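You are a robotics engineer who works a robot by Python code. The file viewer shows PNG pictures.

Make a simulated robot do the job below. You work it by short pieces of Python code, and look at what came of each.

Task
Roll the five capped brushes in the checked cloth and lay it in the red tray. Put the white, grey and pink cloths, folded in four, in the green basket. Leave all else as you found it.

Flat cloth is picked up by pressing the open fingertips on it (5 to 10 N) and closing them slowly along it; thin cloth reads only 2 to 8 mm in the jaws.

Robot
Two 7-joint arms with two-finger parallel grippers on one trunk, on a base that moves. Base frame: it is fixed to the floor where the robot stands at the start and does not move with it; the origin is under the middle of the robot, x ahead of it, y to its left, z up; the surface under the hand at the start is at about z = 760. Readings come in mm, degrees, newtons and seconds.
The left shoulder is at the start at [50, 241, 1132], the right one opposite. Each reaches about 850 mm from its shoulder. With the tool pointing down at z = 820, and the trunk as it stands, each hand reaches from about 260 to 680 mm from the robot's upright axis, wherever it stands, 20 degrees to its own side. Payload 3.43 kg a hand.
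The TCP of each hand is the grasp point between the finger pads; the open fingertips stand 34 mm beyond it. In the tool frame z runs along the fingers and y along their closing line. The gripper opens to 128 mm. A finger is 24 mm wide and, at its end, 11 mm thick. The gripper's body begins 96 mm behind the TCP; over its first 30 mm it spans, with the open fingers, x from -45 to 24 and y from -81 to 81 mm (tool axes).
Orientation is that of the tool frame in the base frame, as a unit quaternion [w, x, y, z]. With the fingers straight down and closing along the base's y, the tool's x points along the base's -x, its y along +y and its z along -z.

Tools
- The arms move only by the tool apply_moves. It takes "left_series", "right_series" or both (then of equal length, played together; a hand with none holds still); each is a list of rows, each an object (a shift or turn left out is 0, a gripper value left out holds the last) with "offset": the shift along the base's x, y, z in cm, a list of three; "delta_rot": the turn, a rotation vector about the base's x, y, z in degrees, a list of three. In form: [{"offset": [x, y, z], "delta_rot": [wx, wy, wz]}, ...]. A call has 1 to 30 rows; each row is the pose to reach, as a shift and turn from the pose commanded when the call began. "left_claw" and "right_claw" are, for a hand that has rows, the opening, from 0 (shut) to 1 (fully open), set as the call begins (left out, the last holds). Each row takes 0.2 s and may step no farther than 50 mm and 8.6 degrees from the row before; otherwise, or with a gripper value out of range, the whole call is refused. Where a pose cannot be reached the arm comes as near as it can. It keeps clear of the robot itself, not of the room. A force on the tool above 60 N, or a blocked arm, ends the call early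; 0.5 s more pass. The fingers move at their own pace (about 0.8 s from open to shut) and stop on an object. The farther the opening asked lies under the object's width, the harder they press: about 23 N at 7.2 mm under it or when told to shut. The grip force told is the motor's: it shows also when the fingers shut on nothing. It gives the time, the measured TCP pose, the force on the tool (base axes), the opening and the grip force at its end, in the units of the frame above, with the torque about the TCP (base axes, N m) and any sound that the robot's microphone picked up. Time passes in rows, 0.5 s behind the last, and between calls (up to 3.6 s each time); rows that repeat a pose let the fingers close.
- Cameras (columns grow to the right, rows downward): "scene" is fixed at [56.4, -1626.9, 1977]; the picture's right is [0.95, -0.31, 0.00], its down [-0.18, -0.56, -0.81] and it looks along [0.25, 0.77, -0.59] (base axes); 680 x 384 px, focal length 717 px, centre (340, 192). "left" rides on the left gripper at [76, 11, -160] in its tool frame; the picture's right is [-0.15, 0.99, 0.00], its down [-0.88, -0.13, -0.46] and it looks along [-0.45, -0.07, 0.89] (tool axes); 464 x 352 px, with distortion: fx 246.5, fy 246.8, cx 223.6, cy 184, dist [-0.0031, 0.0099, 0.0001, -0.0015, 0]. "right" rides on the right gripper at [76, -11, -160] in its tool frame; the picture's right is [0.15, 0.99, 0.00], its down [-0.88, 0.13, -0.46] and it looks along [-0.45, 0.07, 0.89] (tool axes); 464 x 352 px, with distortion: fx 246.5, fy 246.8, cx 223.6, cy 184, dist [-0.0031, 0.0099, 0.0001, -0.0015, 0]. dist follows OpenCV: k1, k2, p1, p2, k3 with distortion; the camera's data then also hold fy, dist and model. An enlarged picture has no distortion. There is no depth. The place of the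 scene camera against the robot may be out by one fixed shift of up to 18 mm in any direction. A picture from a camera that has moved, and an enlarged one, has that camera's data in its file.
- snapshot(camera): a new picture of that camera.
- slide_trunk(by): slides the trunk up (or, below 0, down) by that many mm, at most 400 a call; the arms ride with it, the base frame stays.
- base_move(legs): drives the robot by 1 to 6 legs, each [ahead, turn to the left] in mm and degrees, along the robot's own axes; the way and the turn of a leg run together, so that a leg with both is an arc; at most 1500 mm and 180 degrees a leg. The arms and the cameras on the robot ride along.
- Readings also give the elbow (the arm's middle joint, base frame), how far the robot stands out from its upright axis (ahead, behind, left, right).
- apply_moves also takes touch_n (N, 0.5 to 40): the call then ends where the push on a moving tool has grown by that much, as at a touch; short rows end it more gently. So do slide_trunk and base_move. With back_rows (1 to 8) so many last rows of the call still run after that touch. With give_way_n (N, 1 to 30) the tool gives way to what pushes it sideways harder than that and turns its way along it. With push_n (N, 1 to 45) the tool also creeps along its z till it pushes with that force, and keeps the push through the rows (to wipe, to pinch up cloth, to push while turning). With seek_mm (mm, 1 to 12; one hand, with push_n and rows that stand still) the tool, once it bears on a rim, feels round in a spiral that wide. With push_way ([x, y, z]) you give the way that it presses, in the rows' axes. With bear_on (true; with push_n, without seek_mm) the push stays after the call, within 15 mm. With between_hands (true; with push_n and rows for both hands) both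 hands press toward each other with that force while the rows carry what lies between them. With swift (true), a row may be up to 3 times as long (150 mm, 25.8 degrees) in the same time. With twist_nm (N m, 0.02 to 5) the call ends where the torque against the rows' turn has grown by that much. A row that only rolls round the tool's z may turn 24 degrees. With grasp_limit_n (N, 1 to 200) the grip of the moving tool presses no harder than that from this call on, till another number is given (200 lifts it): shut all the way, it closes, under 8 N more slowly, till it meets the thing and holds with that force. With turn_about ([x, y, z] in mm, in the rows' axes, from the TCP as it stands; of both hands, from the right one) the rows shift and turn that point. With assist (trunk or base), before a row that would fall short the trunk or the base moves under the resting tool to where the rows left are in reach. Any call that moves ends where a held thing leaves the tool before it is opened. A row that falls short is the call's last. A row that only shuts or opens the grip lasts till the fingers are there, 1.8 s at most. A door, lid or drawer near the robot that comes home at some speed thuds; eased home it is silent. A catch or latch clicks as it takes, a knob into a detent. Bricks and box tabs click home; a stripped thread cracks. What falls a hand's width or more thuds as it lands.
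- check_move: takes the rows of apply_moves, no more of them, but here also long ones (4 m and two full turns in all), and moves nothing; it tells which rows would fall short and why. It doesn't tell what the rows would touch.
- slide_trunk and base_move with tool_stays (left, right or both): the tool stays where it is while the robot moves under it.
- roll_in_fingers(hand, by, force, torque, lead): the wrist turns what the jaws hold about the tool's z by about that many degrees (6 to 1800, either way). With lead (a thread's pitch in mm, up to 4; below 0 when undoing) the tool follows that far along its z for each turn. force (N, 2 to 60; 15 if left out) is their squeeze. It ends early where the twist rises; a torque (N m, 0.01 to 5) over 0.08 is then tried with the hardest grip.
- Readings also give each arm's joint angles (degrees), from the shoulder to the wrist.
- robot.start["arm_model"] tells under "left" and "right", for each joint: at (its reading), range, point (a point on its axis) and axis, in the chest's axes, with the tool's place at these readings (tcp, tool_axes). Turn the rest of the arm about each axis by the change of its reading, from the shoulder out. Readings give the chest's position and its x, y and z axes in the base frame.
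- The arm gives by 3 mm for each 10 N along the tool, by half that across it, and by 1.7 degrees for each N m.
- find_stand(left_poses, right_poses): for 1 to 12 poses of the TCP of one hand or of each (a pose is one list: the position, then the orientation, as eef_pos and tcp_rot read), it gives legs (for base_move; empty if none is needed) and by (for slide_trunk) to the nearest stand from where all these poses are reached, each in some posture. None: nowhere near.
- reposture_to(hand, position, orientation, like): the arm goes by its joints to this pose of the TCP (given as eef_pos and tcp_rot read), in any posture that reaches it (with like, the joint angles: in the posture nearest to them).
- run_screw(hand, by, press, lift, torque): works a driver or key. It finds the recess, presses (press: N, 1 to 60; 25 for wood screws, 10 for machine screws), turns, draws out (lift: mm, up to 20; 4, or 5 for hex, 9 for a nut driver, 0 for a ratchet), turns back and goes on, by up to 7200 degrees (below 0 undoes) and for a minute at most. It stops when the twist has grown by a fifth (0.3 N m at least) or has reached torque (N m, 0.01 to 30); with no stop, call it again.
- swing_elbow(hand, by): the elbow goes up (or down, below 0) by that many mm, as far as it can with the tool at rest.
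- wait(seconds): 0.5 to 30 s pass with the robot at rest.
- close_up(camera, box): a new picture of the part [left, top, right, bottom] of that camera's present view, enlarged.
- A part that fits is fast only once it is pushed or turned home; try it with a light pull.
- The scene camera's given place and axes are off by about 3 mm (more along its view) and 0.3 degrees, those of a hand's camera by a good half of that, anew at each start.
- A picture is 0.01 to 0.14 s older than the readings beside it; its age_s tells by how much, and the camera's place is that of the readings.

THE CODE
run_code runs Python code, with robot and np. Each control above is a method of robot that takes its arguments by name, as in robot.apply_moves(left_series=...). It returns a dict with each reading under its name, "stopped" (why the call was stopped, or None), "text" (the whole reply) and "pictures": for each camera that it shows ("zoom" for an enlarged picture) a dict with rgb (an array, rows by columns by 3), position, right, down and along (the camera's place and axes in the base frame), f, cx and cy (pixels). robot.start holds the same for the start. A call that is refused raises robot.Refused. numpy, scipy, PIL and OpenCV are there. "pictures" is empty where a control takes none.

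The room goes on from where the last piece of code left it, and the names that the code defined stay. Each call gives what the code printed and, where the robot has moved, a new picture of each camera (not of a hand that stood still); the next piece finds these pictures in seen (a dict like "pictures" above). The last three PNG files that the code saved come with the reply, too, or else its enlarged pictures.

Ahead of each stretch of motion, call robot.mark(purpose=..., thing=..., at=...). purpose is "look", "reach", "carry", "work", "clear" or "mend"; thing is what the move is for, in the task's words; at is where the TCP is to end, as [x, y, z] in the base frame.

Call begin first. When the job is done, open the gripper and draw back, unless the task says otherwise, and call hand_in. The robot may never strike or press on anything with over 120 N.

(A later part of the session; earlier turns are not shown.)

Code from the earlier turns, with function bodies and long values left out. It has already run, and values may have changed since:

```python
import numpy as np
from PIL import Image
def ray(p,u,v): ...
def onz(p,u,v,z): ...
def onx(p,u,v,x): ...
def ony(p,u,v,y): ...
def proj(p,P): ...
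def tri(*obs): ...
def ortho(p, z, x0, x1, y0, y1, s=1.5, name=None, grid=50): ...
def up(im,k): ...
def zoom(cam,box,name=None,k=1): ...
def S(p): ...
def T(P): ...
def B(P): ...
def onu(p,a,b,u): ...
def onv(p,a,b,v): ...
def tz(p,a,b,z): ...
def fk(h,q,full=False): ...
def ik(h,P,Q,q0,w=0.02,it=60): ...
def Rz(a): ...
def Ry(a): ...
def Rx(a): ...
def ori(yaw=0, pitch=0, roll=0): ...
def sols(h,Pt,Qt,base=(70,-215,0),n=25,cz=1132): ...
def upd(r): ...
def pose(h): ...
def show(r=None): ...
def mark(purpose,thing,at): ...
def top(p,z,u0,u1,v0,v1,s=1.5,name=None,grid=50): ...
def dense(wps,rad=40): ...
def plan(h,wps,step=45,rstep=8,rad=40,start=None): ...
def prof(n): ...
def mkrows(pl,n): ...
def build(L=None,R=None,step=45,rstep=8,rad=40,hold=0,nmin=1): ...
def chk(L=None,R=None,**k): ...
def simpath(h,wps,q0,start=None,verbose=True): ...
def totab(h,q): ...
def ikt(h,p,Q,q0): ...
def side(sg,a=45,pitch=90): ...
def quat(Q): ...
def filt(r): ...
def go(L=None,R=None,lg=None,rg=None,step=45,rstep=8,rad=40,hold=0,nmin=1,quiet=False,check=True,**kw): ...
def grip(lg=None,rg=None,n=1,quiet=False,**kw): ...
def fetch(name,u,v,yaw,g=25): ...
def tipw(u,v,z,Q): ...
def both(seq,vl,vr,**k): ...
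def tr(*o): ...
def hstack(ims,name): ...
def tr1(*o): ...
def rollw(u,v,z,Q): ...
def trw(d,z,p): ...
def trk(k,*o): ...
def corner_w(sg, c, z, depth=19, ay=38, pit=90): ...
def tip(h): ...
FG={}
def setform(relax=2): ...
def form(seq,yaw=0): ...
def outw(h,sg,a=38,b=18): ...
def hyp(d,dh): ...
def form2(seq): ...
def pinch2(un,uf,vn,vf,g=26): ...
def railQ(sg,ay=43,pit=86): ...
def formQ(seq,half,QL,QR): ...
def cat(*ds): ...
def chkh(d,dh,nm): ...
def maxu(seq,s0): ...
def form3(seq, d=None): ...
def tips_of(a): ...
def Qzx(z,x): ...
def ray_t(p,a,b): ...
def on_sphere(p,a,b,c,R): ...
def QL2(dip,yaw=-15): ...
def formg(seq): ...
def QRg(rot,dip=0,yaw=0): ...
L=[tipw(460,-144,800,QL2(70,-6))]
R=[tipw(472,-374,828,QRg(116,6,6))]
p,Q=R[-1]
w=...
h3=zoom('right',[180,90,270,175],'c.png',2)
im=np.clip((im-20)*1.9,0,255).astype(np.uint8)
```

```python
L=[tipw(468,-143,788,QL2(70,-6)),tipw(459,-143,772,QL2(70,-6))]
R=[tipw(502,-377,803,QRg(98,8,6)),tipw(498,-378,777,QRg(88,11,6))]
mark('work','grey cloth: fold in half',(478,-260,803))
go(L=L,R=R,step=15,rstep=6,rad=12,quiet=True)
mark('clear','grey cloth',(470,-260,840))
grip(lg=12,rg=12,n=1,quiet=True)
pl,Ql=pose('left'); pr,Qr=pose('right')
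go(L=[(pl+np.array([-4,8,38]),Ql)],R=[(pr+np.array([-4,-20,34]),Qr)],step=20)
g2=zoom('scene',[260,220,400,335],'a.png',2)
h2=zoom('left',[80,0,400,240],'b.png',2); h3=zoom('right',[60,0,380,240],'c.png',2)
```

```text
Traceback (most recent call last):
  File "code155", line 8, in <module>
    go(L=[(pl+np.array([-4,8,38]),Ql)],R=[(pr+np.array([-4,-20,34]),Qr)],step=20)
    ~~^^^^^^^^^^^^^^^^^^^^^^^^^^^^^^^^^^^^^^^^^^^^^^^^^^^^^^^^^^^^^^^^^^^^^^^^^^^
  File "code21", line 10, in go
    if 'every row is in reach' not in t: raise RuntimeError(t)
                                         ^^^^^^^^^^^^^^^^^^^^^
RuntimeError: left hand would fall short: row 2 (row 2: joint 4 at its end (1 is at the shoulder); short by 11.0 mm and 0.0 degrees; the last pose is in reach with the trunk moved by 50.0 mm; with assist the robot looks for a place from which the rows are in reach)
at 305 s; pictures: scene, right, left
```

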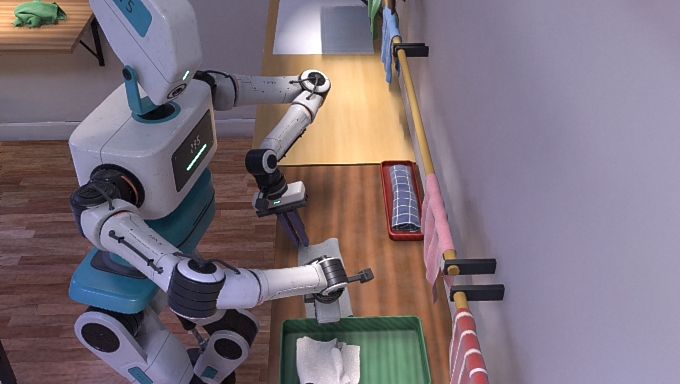

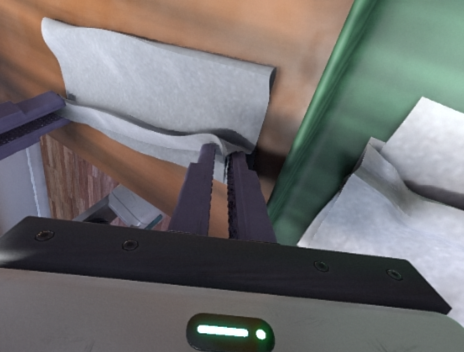

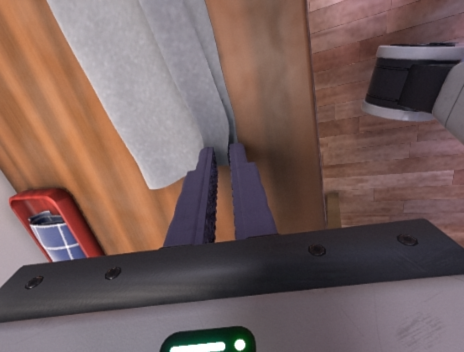

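```python
go(L=[tipw(462,-137,800,QL2(75,-4)),tipw(470,-150,830,QL2(82,10))],R=[tipw(494,-392,803,Qr),tipw(505,-385,835,QRg(86,22,4))],step=20,rad=12)
g2=zoom('scene',[260,220,400,335],'a.png',2)
h2=zoom('left',[80,0,400,240],'b.png',2); h3=zoom('right',[60,0,380,240],'c.png',2)
```

```text
t 306.8 stopped: None
left [ 465.5 -151.4  864.2] z [0.14, 0.02, -0.99] x [0.17, -0.98, 0.01] gap 11.8 grip 0.1 F [-0.8 -0.4 -0.6] q [85, 42, -92, 132, -104, 92, 26]
right [ 506.1 -396.9  867.5] z [-0.04, 0.34, -0.94] x [0.99, 0.12, -0.0] gap 11.8 grip 0.1 F [0.4 0.6 1.2] q [105, 31, -118, 96, -59, 59, 28]
at 307 s; pictures: scene, right, left, a.png, b.png, c.png
```

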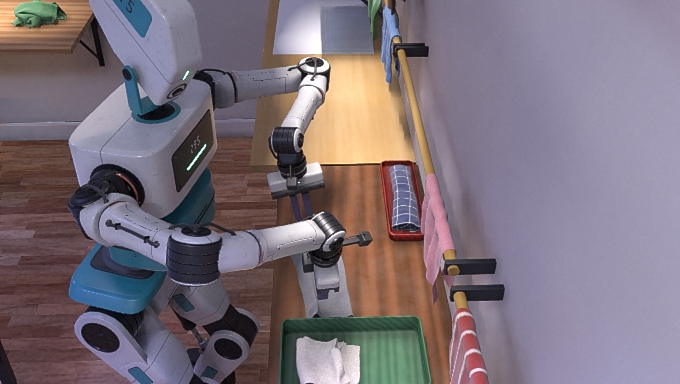

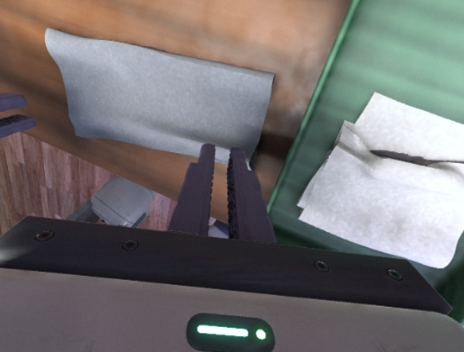

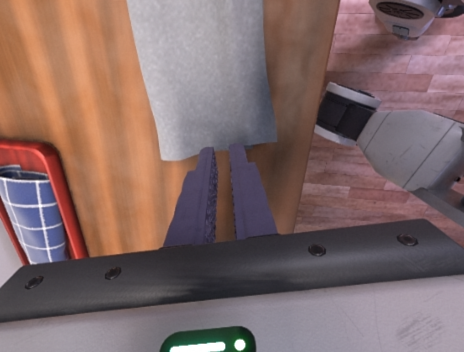

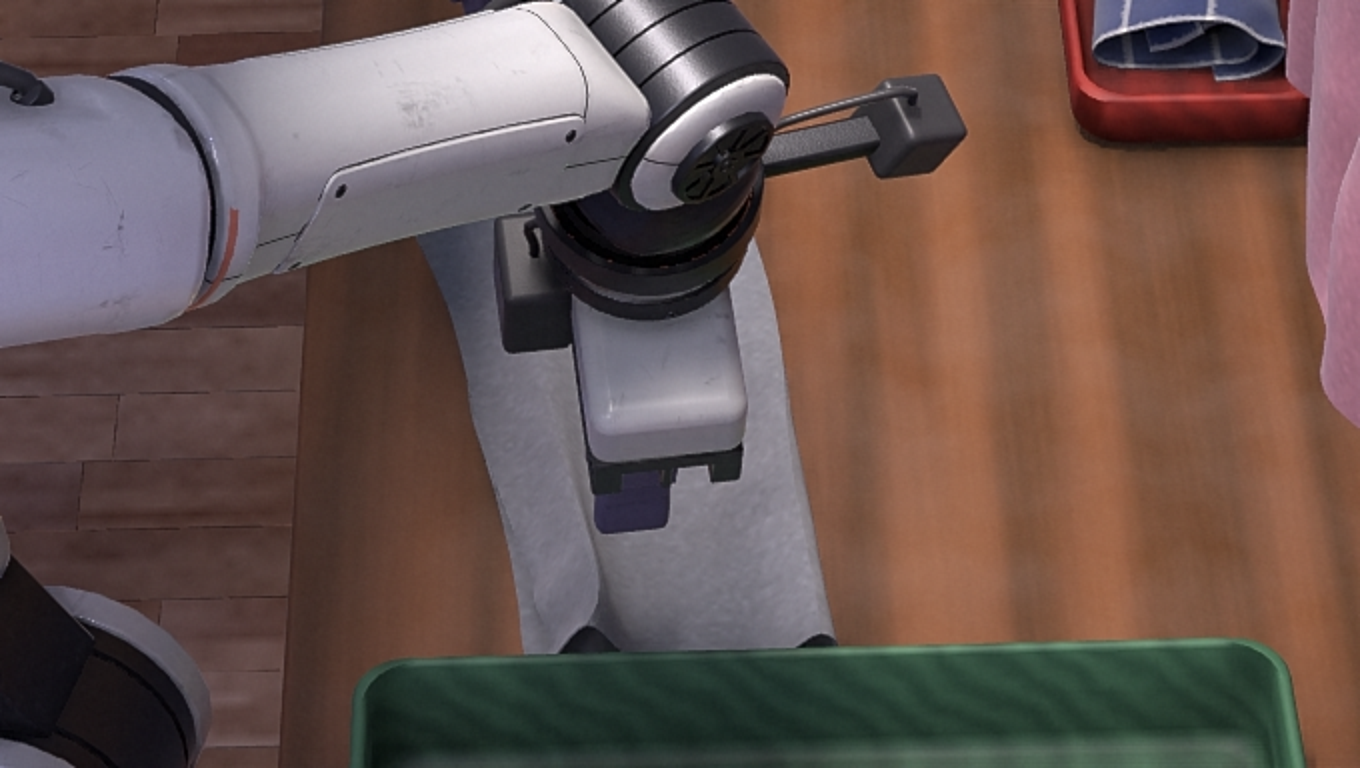

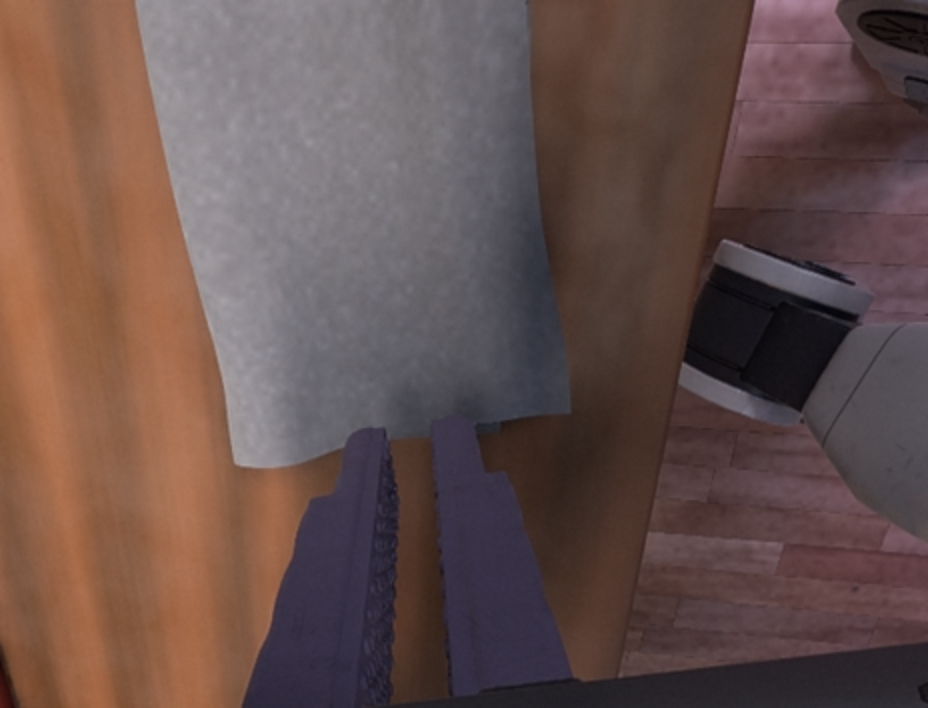

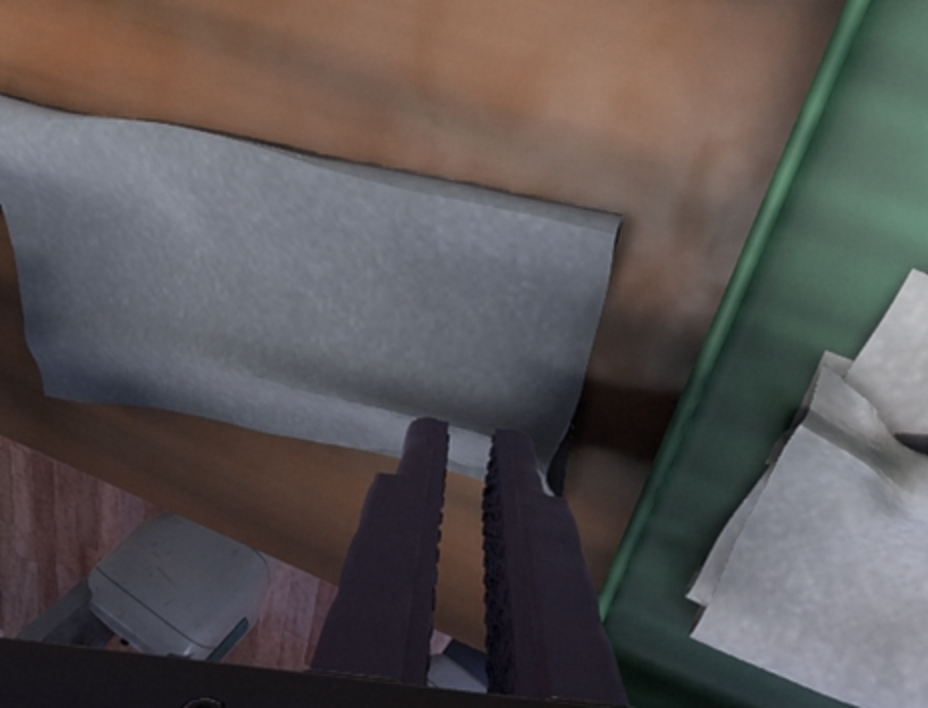

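```python
s=S(g2)
for nm,px,z in[('foldL',(235,465),767),('topL',(570,412),763),('botL',(499,431),761),('edge',(535,170),762),('edge',(528,0),762),('fold',(137,0),765),('fold',(190,250),765)]: print(nm,tz(h2,px[0]/2,px[1]/2,z))
for nm,px,z in[('topL',(45,396),763),('foldR',(621,216),767),('e',(150,408),762),('e',(250,430),762),('e',(390,456),762),('e',(470,476),762),('sideR',(590,360),762),('fold',(300,152),765)]: print('h3',nm,tz(h3,px[0]/2,px[1]/2,z))
for nm,px,z in[('e',(418,240),762),('e',(468,380),762),('e',(500,505),762),('e',(525,650),761),('toptop',(532,600),763),('corner',(555,650),763),('hump',(590,626),775),('fold',(835,640),765),('fold',(790,400),765)]: print('s',nm,tz(s,px[0]/2,px[1]/2,z))
g3=zoom('scene',[285,270,365,325],'a.png',2)
```

```text
foldL [ 552.5 -117.1  767. ]
topL [ 423.5 -147.8  763. ]
botL [ 448.6 -137.7  761. ]
edge [ 444.5 -226.   762. ]
edge [ 451.3 -269.9  762. ]
fold [ 570.3 -268.6  765. ]
fold [ 562.2 -197.2  765. ]
h3 topL [ 420.9 -146.   763. ]
h3 foldR [ 575.5 -391.   767. ]
h3 e [ 437.6 -207.7  762. ]
h3 e [ 447.4 -261.9  762. ]
h3 e [ 461.9 -329.8  762. ]
h3 e [ 467.3 -365.6  762. ]
h3 sideR [ 527.7 -396.4  762. ]
h3 fold [ 563.4 -270.8  765. ]
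s e [ 426.1 -173.6  762. ]
s e [ 446.2 -252.6  762. ]
s e [ 458.5 -318.5  762. ]
s e [ 467.6 -389.1  761. ]
s toptop [ 470.1 -367.1  763. ]
s corner [ 478.1 -391.4  763. ]
s hump [ 490.5 -392.   775. ]
s fold [ 575.3 -392.   765. ]
s fold [ 564.8 -270.7  765. ]
at 307 s; pictures: a.png
```

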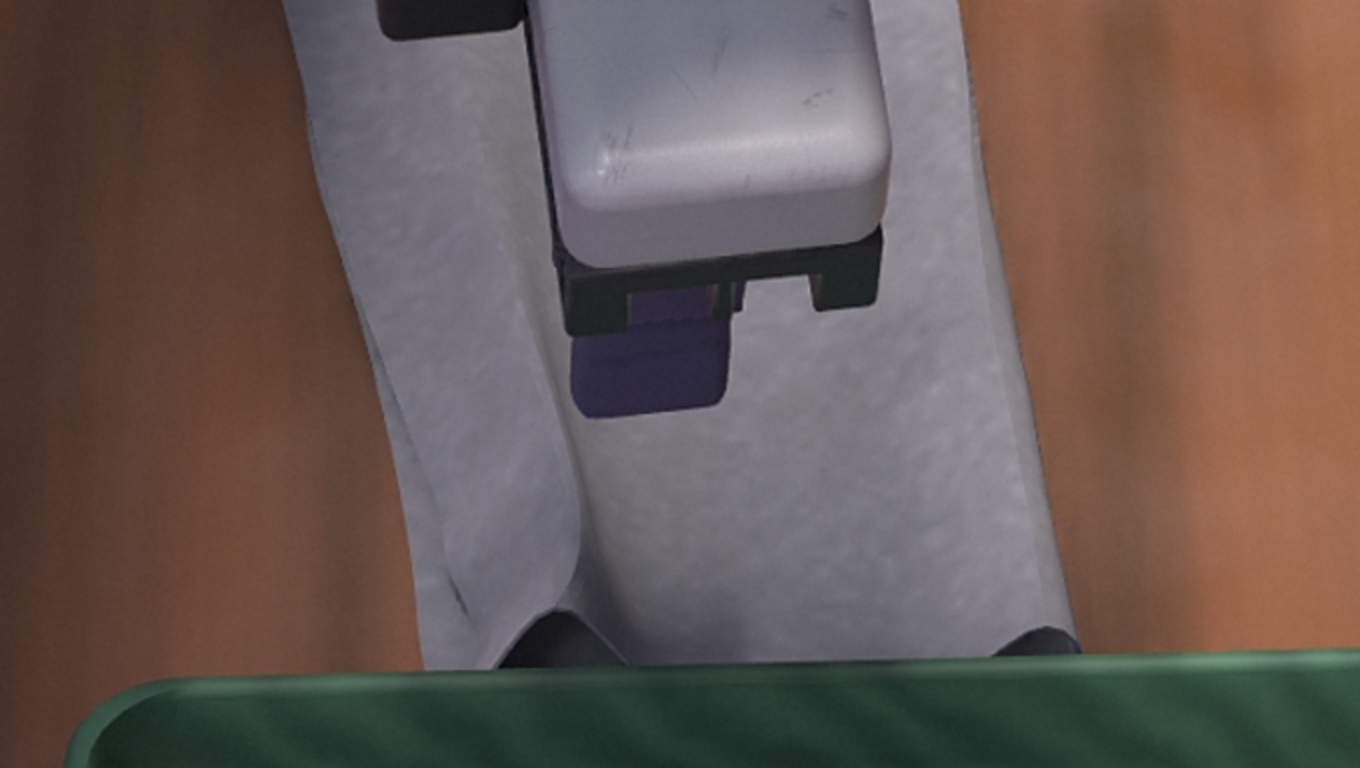

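```python
Qs=Rz(5)@ori(180,-5); QLp=Rz(6)@ori(180,20)
L=[tipw(452,-160,822,QLp)]
R=[tipw(535,-310,825,Rx(8)@Qs),tipw(537,-260,800,Qs),tipw(537,-260,767,Qs)]
mark('work','grey cloth: smooth the top layer even',(560,-258,797))
r=go(L=L,R=R,rg=128,lg=56,step=30,rad=20)
g2=zoom('scene',[260,220,400,335],'a.png',2)
```

```text
t 309.9 stopped: None
left [ 440.5 -160.5  853.5] z [0.34, 0.04, -0.94] x [0.94, 0.1, 0.34] gap 56.6 grip 0.1 F [ 0.2  1.3 -0.6] q [81, 33, -95, 140, -119, 102, 127]
right [ 540.4 -259.5  800.7] z [-0.09, -0.0, -1.0] x [0.99, 0.09, -0.09] gap 128.1 grip 0.1 F [ 1.4 -0.8  2.3] q [100, -9, -123, 69, -62, 65, 47]
at 310 s; pictures: scene, right, left, a.png
```

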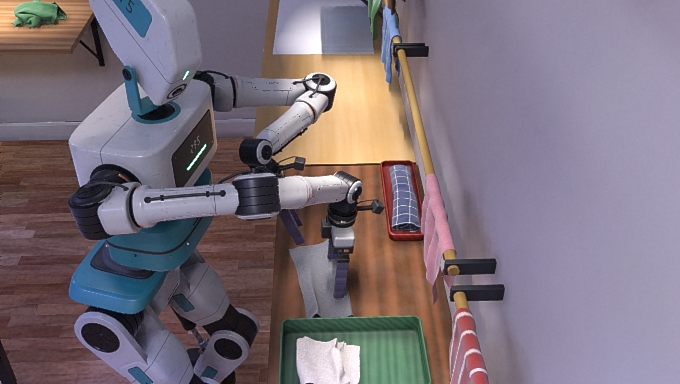

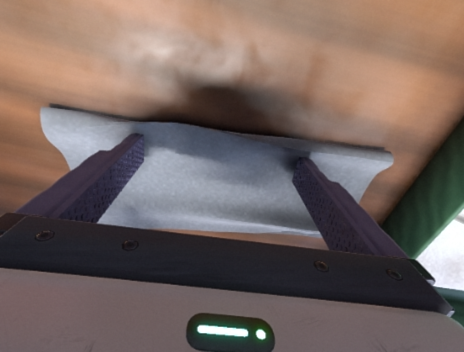

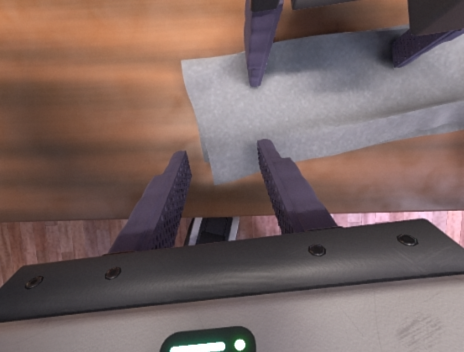

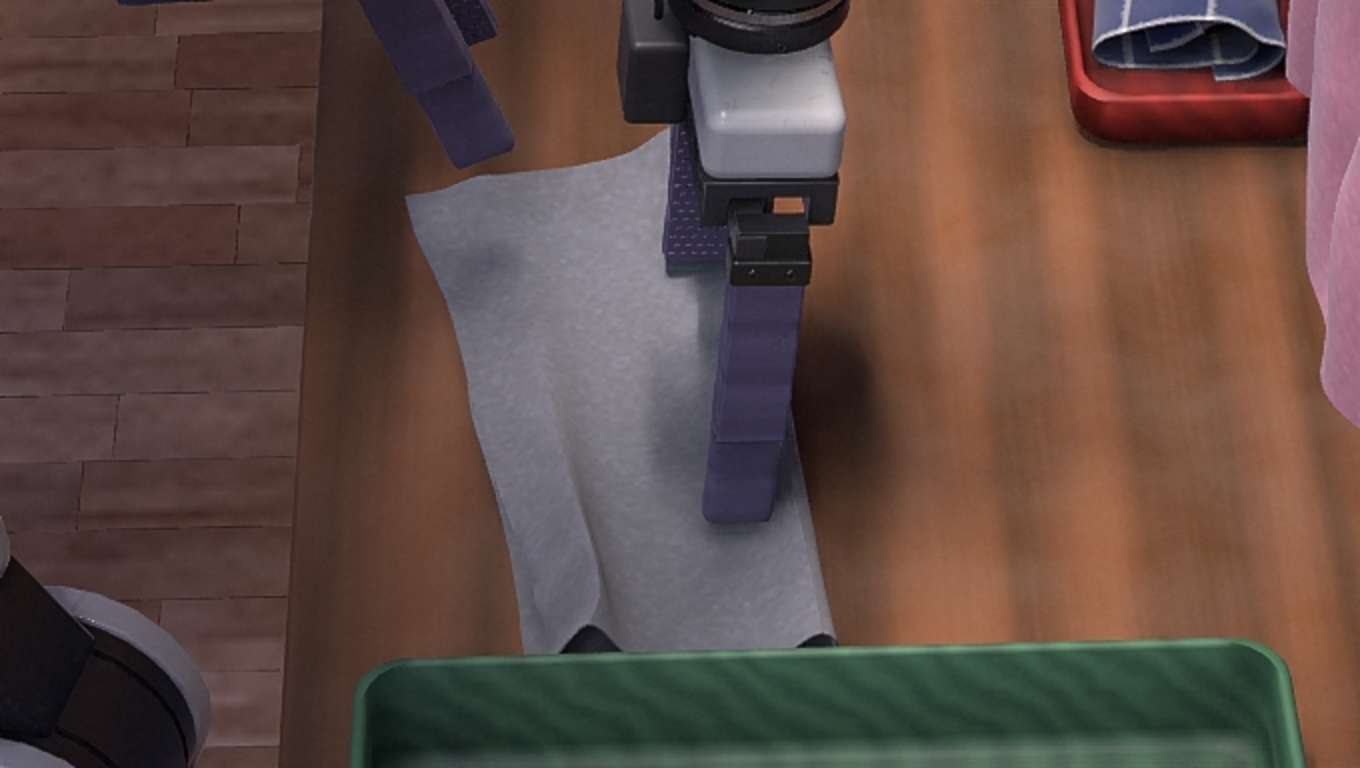

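```python
grip(rg=128,n=3,push_n=6)
d=B(np.array([24*0.996,24*0.087,0]))/10
rows=[{'offset':(d*t).round(4).tolist(),'delta_rot':[0,0,0]} for t in(0.1,0.3,0.5,0.7,0.9,1.0)]
r=upd(robot.apply_moves(right_series=rows,push_n=6)); show(r); print(tip('right'))
g2=zoom('scene',[260,220,400,335],'a.png',2)
h2=zoom('left',[140,0,464,240],'b.png',2); h3=zoom('right',[20,60,420,260],'c.png',2)
```

```text
t 310.8 stopped: None
left [ 440.4 -160.4  853.4] z [0.34, 0.03, -0.94] x [0.94, 0.1, 0.34] gap 56.6 grip 0.1 F [ 0.1  1.3 -0.5] q [81, 33, -95, 140, -118, 102, 127]
right [ 540.2 -259.5  798.2] z [-0.09, -0.0, -1.0] x [0.99, 0.09, -0.09] gap 128.1 grip 0.0 F [1.1 0.5 2.9] q [100, -9, -124, 69, -62, 65, 47]
t 312.3 stopped: None
left [ 440.2 -160.4  853.6] z [0.34, 0.03, -0.94] x [0.94, 0.1, 0.34] gap 56.6 grip 0.1 F [ 0.   1.4 -0.6] q [81, 33, -95, 140, -119, 102, 127]
right [ 562.7 -256.6  795.3] z [-0.09, -0.01, -1.0] x [0.99, 0.08, -0.09] gap 128.1 grip 0.1 F [-3.9  0.1  7.3] q [97, -12, -123, 60, -61, 68, 42]
[ 559.8 -256.8  761.4]
at 312 s; pictures: scene, right, a.png, b.png, c.png
```

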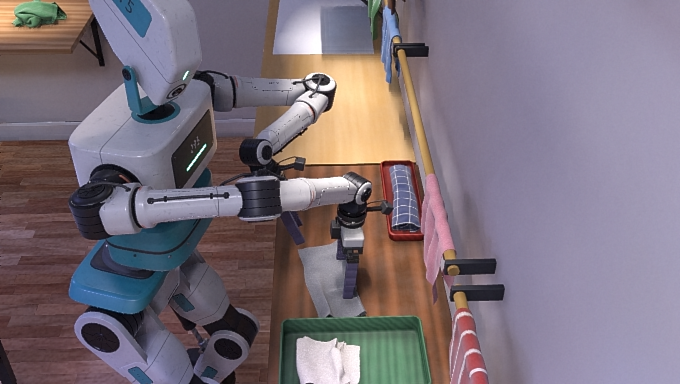

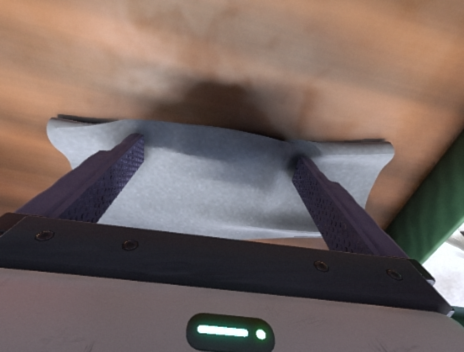

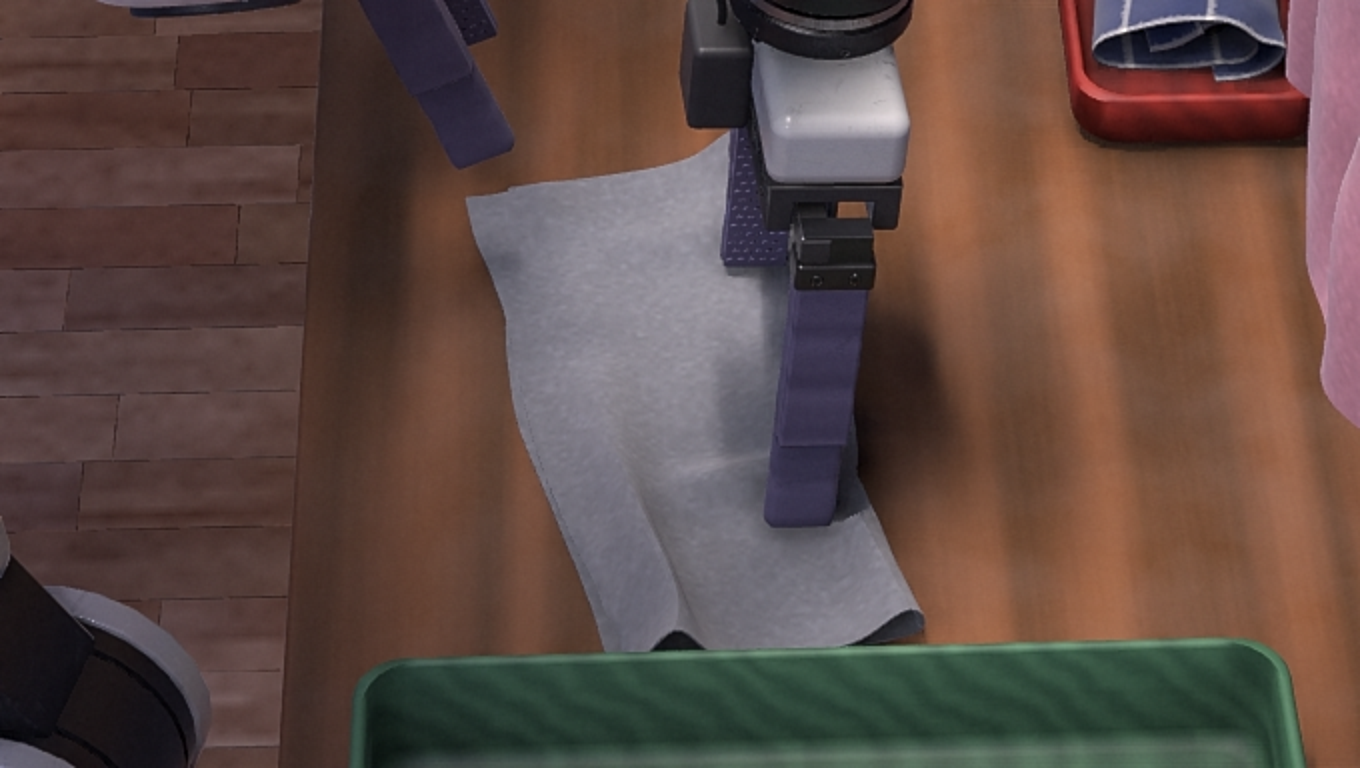

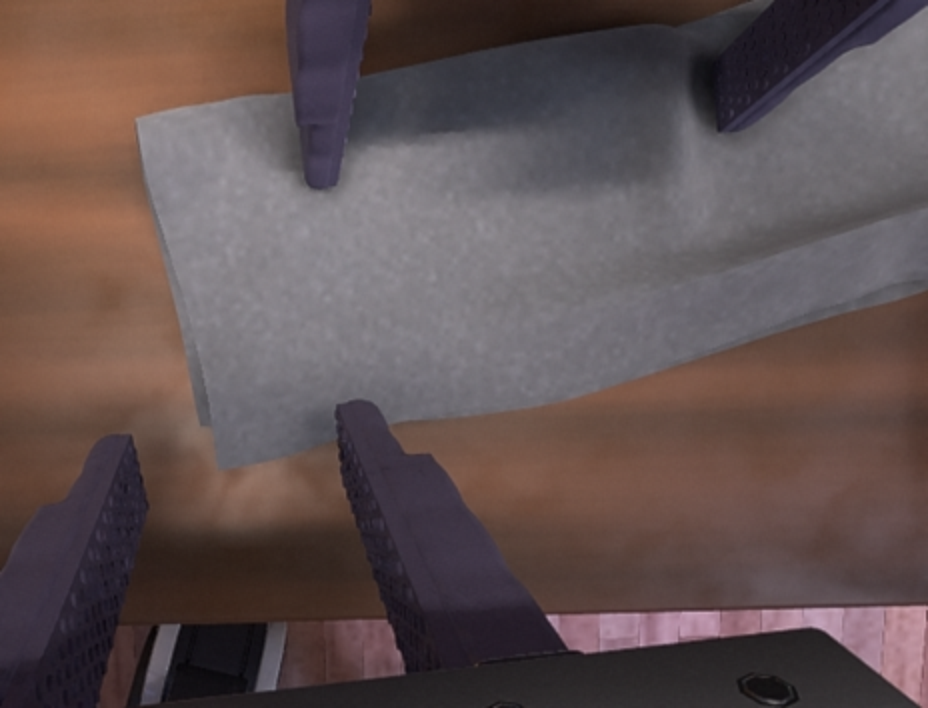

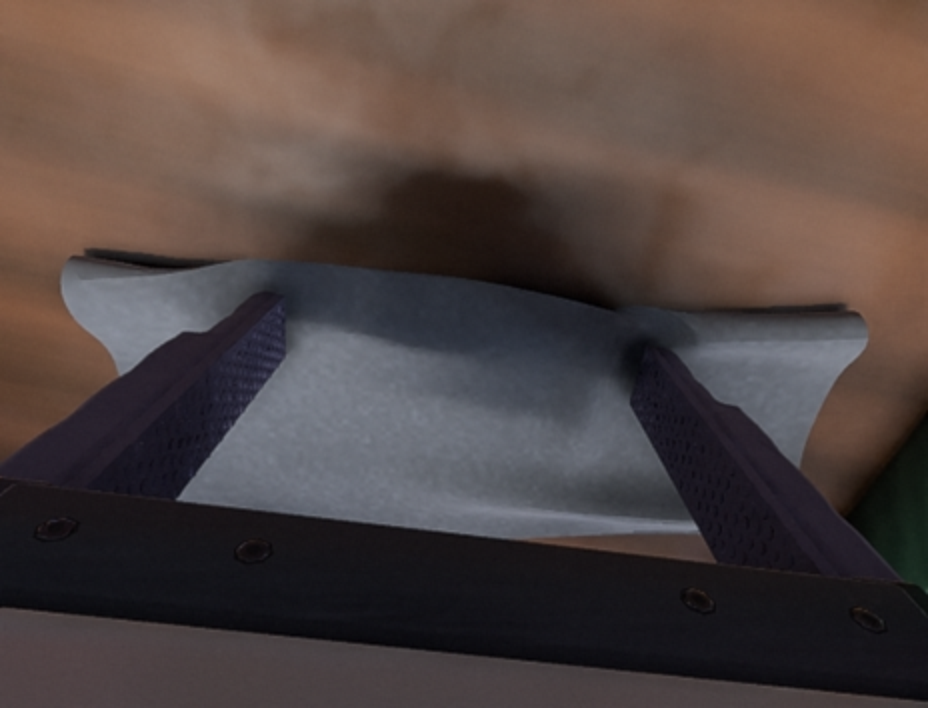

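```python
s=S(g2)
for nm,px,z in[('topL',(467,197),763),('botL',(510,187),761),('e',(505,320),762),('e',(515,410),762),('e',(545,490),762),('e',(580,580),761),('e',(605,650),761),('fold',(857,440),765),('foldR',(922,617),767),('foldRb',(915,635),761)]: print('s',nm,tz(s,px[0]/2,px[1]/2,z))
for nm,px,z in[('foldL',(136,120),768),('botL',(198,425),761),('topL',(218,469),763),('e',(560,400),762),('e',(720,350),762),('e',(920,293),761),('fold',(500,47),765),('fold',(650,24),767)]: print('h2',nm,tz(h2,px[0]/2,px[1]/2,z))
for nm,px,z in[('foldL',(63,275),768),('fold',(450,279),765),('foldR',(867,325),768),('sideR',(802,465),762),('sideL',(118,370),762)]: print('h3',nm,tz(h3,px[0]/2,px[1]/2,z))
```

```text
s topL [ 444.6 -150.2  763. ]
s botL [ 461.2 -142.5  761. ]
s e [ 459.7 -220.2  762. ]
s e [ 463.7 -269.3  762. ]
s e [ 474.7 -311.4  762. ]
s e [ 487. -356.  761.]
s e [ 495.4 -390.1  761. ]
s fold [ 588.2 -292.6  765. ]
s foldR [ 606. -384.  767.]
s foldRb [ 603.5 -386.7  761. ]
h2 foldL [ 570.7 -123.2  768. ]
h2 botL [ 464.7 -139.7  761. ]
h2 topL [ 448.  -146.8  763. ]
h2 e [ 469.  -272.5  762. ]
h2 e [ 484.5 -328.   762. ]
h2 e [ 501.4 -395.4  761. ]
h2 fold [ 588.2 -248.7  765. ]
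h2 fold [ 591.4 -297.2  767. ]
h3 foldL [ 559.1 -118.9  768. ]
h3 fold [ 586.6 -242.4  765. ]
h3 foldR [ 605.1 -382.3  768. ]
h3 sideR [ 543.2 -397.5  762. ]
h3 sideL [ 522.4 -130.   762. ]
at 312 s; pictures: none, as the robot has not moved
```

```python
YW=8.5; QRp=Rz(YW)@ori(180,-10); QLp=Rz(YW)@ori(180,20)
mark('reach','grey cloth: middle line for the second fold',(520,-263,800))
go(R=[tipw(560,-257,776,Qs)],step=15,quiet=True)
r=go(L=[tipw(462,-240,805,QLp),tipw(470,-271,785,QLp)],R=[tipw(563,-257,776,QRp),tipw(563,-257,774,QRp),tipw(563,-257,767,QRp)],rg=40,lg=46,step=25,rad=5,nmin=6)
mark('work','grey cloth: pinch up the middle line',(520,-263,797))
grip(rg=40,n=4,push_n=8,quiet=True)
grip(rg=0,n=6,push_n=8,grasp_limit_n=7.9)
g2=zoom('scene',[260,220,400,335],'a.png',2)
h2=zoom('left',[20,0,440,260],'b.png',2)
```

```text
t 314.7 stopped: None
left [ 458.8 -273.2  816.9] z [0.34, 0.06, -0.94] x [0.93, 0.14, 0.34] gap 45.6 grip 0.2 F [-0.3 -0.5  0.1] q [81, 12, -99, 115, -118, 97, 129]
right [ 570.  -256.8  800.7] z [-0.17, -0.02, -0.98] x [0.97, 0.15, -0.18] gap 40.3 grip 0.0 F [-1.9 -0.1  1. ] q [92, -15, -118, 47, -62, 79, 32]
t 320.0 stopped: None
left [ 458.5 -273.1  817. ] z [0.34, 0.05, -0.94] x [0.93, 0.14, 0.34] gap 45.6 grip 0.0 F [-0.6 -0.6  0.2] q [81, 12, -99, 116, -119, 97, 129]
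right [ 568.8 -257.   796. ] z [-0.16, -0.03, -0.99] x [0.97, 0.15, -0.17] gap 1.9 grip 7.2 F [-0.3 -2.   7.7] q [91, -15, -119, 48, -63, 78, 33]
at 320 s; pictures: scene, right, left, a.png, b.png
```

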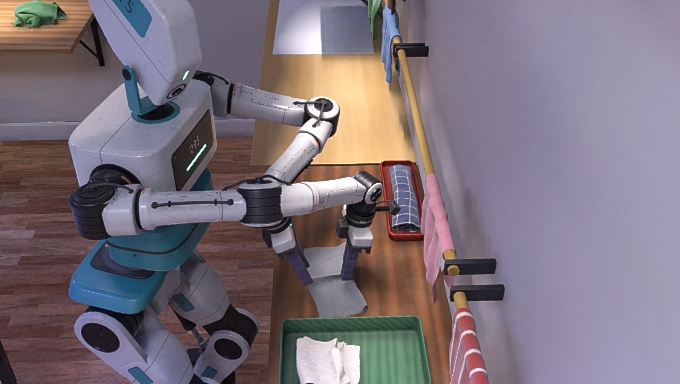

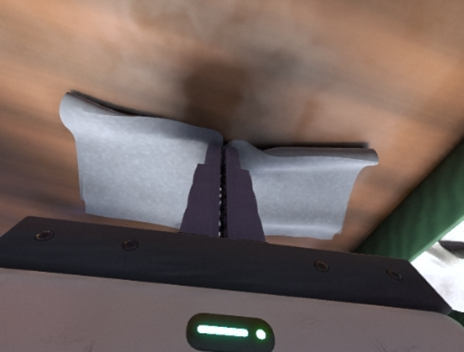

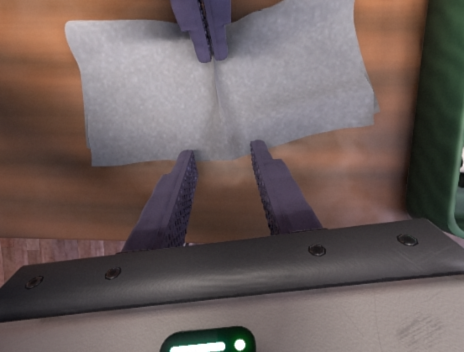

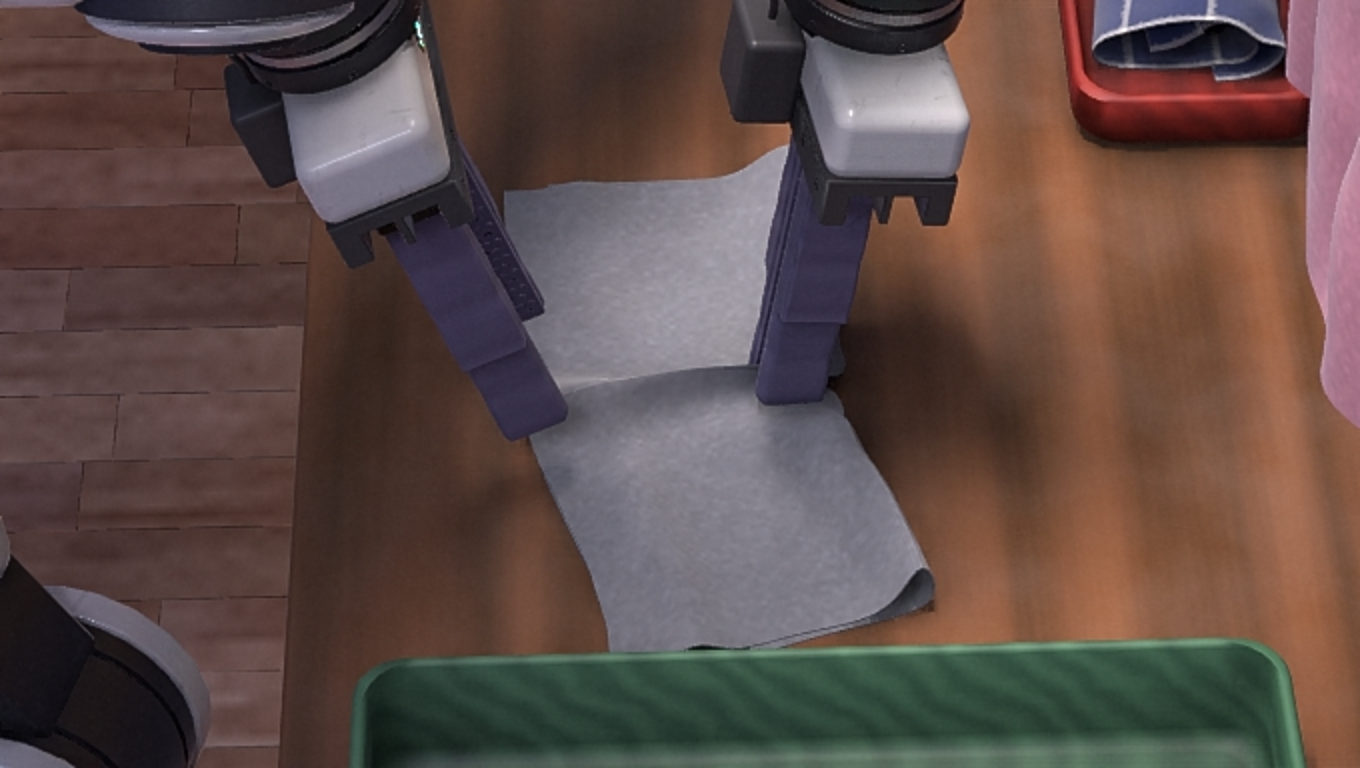

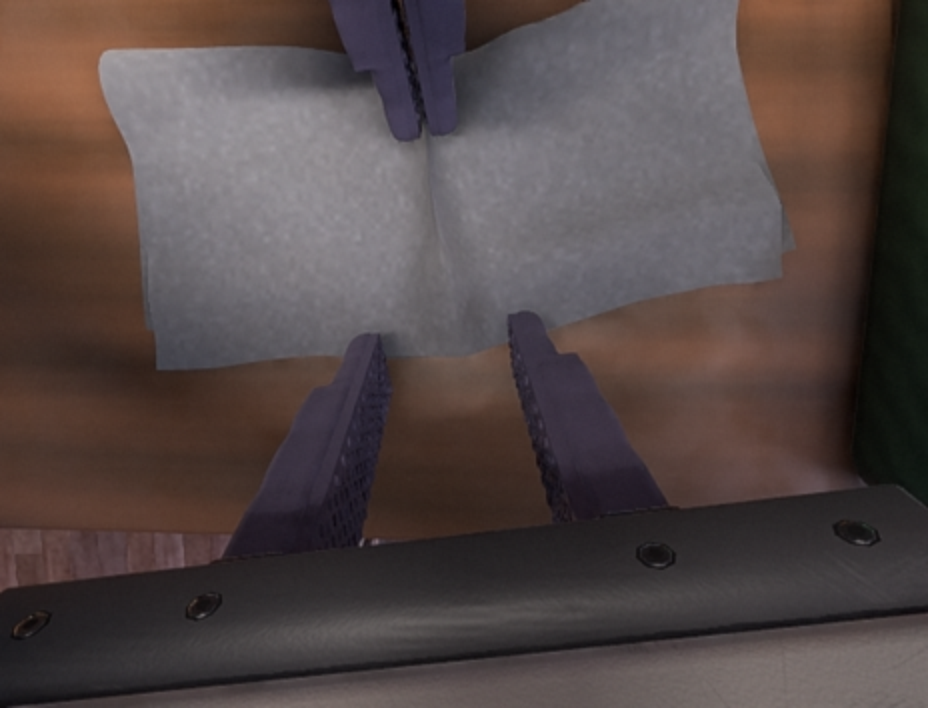

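```python
tr_=tip('right'); e=np.array([np.cos(np.radians(YW)),np.sin(np.radians(YW)),0])
go(R=[tipw(*(tr_+e*3+[0,0,10]),QRp),tipw(*(tr_+e*19+[0,0,9]),QRp)],rg=0,grasp_limit_n=200,step=7,rad=4)
print(tip('right'))
g2=zoom('scene',[260,220,400,335],'a.png',2)
h2=zoom('left',[20,0,440,260],'b.png',2)
```

```text
t 322.1 stopped: None
left [ 458.6 -273.2  817. ] z [0.34, 0.05, -0.94] x [0.93, 0.14, 0.34] gap 45.6 grip 0.1 F [ 0.1 -0.6  0.4] q [80, 12, -99, 116, -119, 96, 129]
right [ 586.8 -253.7  802. ] z [-0.18, -0.02, -0.98] x [0.97, 0.14, -0.18] gap 1.9 grip 23.4 F [-1.3  0.7  0.2] q [82, -18, -98, 35, -85, 90, 29]
[ 580.7 -254.5  768.6]
at 322 s; pictures: scene, right, a.png, b.png
```

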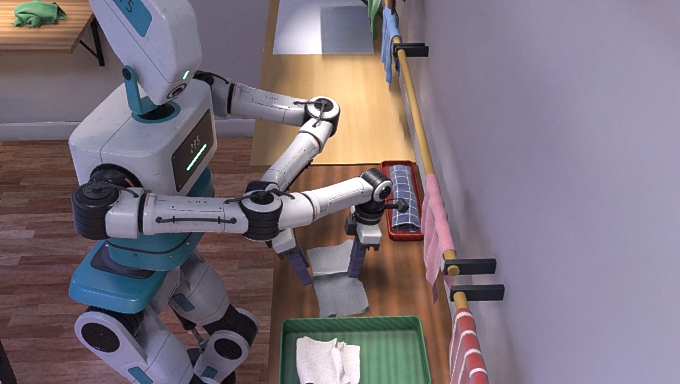

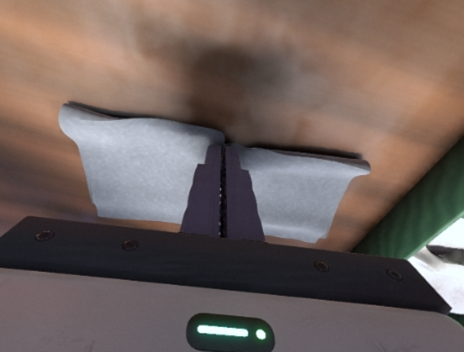

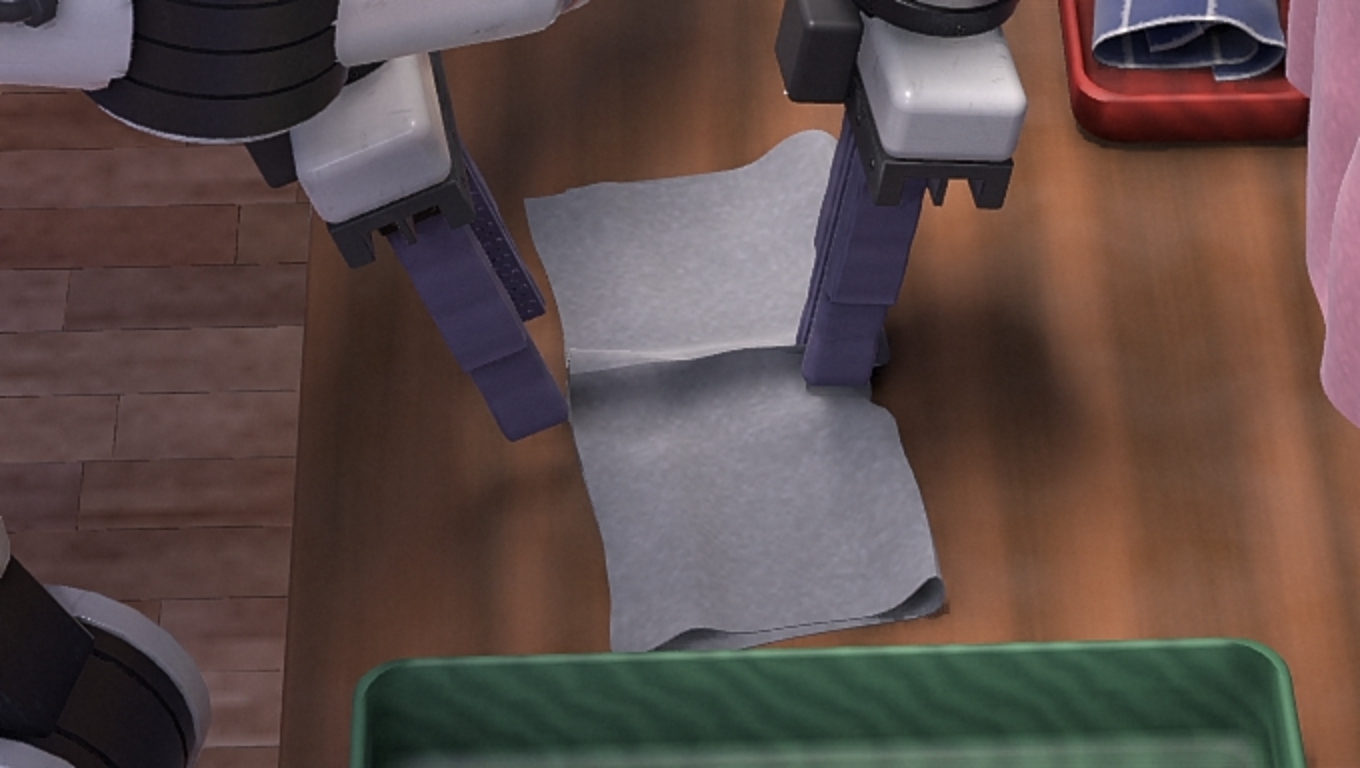

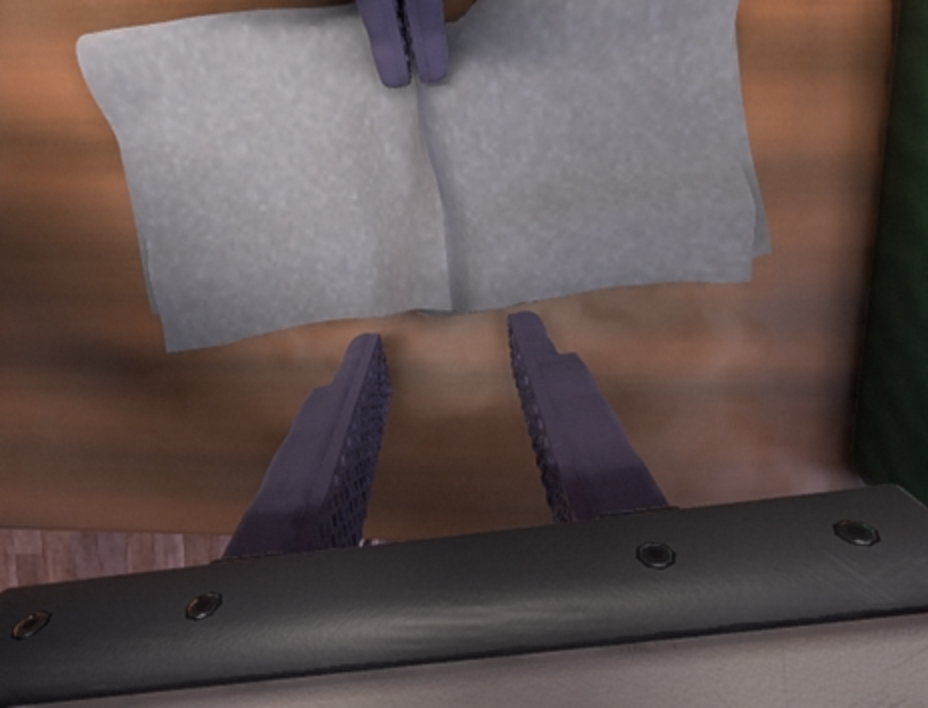

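```python
s=S(g2)
print('crest',tr((s,570,372),(h2,451,311)))
for nm,px,z in[('e',(563,330),763),('e',(578,450),762),('e',(600,530),762),('topL',(525,198),763)]: print('s',nm,tz(s,px[0]/2,px[1]/2,z))
for nm,px,z in[('eL',(370,318),763),('eR',(530,301),762),('crest',(451,311),775),('botL',(153,315),761),('topL',(167,352),763),('botR',(771,253),761),('topR',(751,280),763)]: print('h2',nm,tz(h2,px[0]/2,px[1]/2,z))
h2z=zoom('left',[160,95,300,175],'b.png',2)
g3=zoom('scene',[295,255,345,300],'a.png',2)
```

```text
crest (array([ 486.1, -271.1,  782.1]), [1.8, 1.8])
s e [ 481.5 -227.6  763. ]
s e [ 486.7 -291.2  762. ]
s e [ 494.3 -332.4  762. ]
s topL [ 467.1 -151.6  763. ]
h2 eL [ 485.5 -236.1  763. ]
h2 eR [ 493.2 -302.5  762. ]
h2 crest [ 488.2 -270.6  775. ]
h2 botL [ 485.8 -141.3  761. ]
h2 topL [ 470.  -147.8  763. ]
h2 botR [ 513.1 -397.9  761. ]
h2 topR [ 502.3 -390.   763. ]
at 322 s; pictures: b.png, a.png
```

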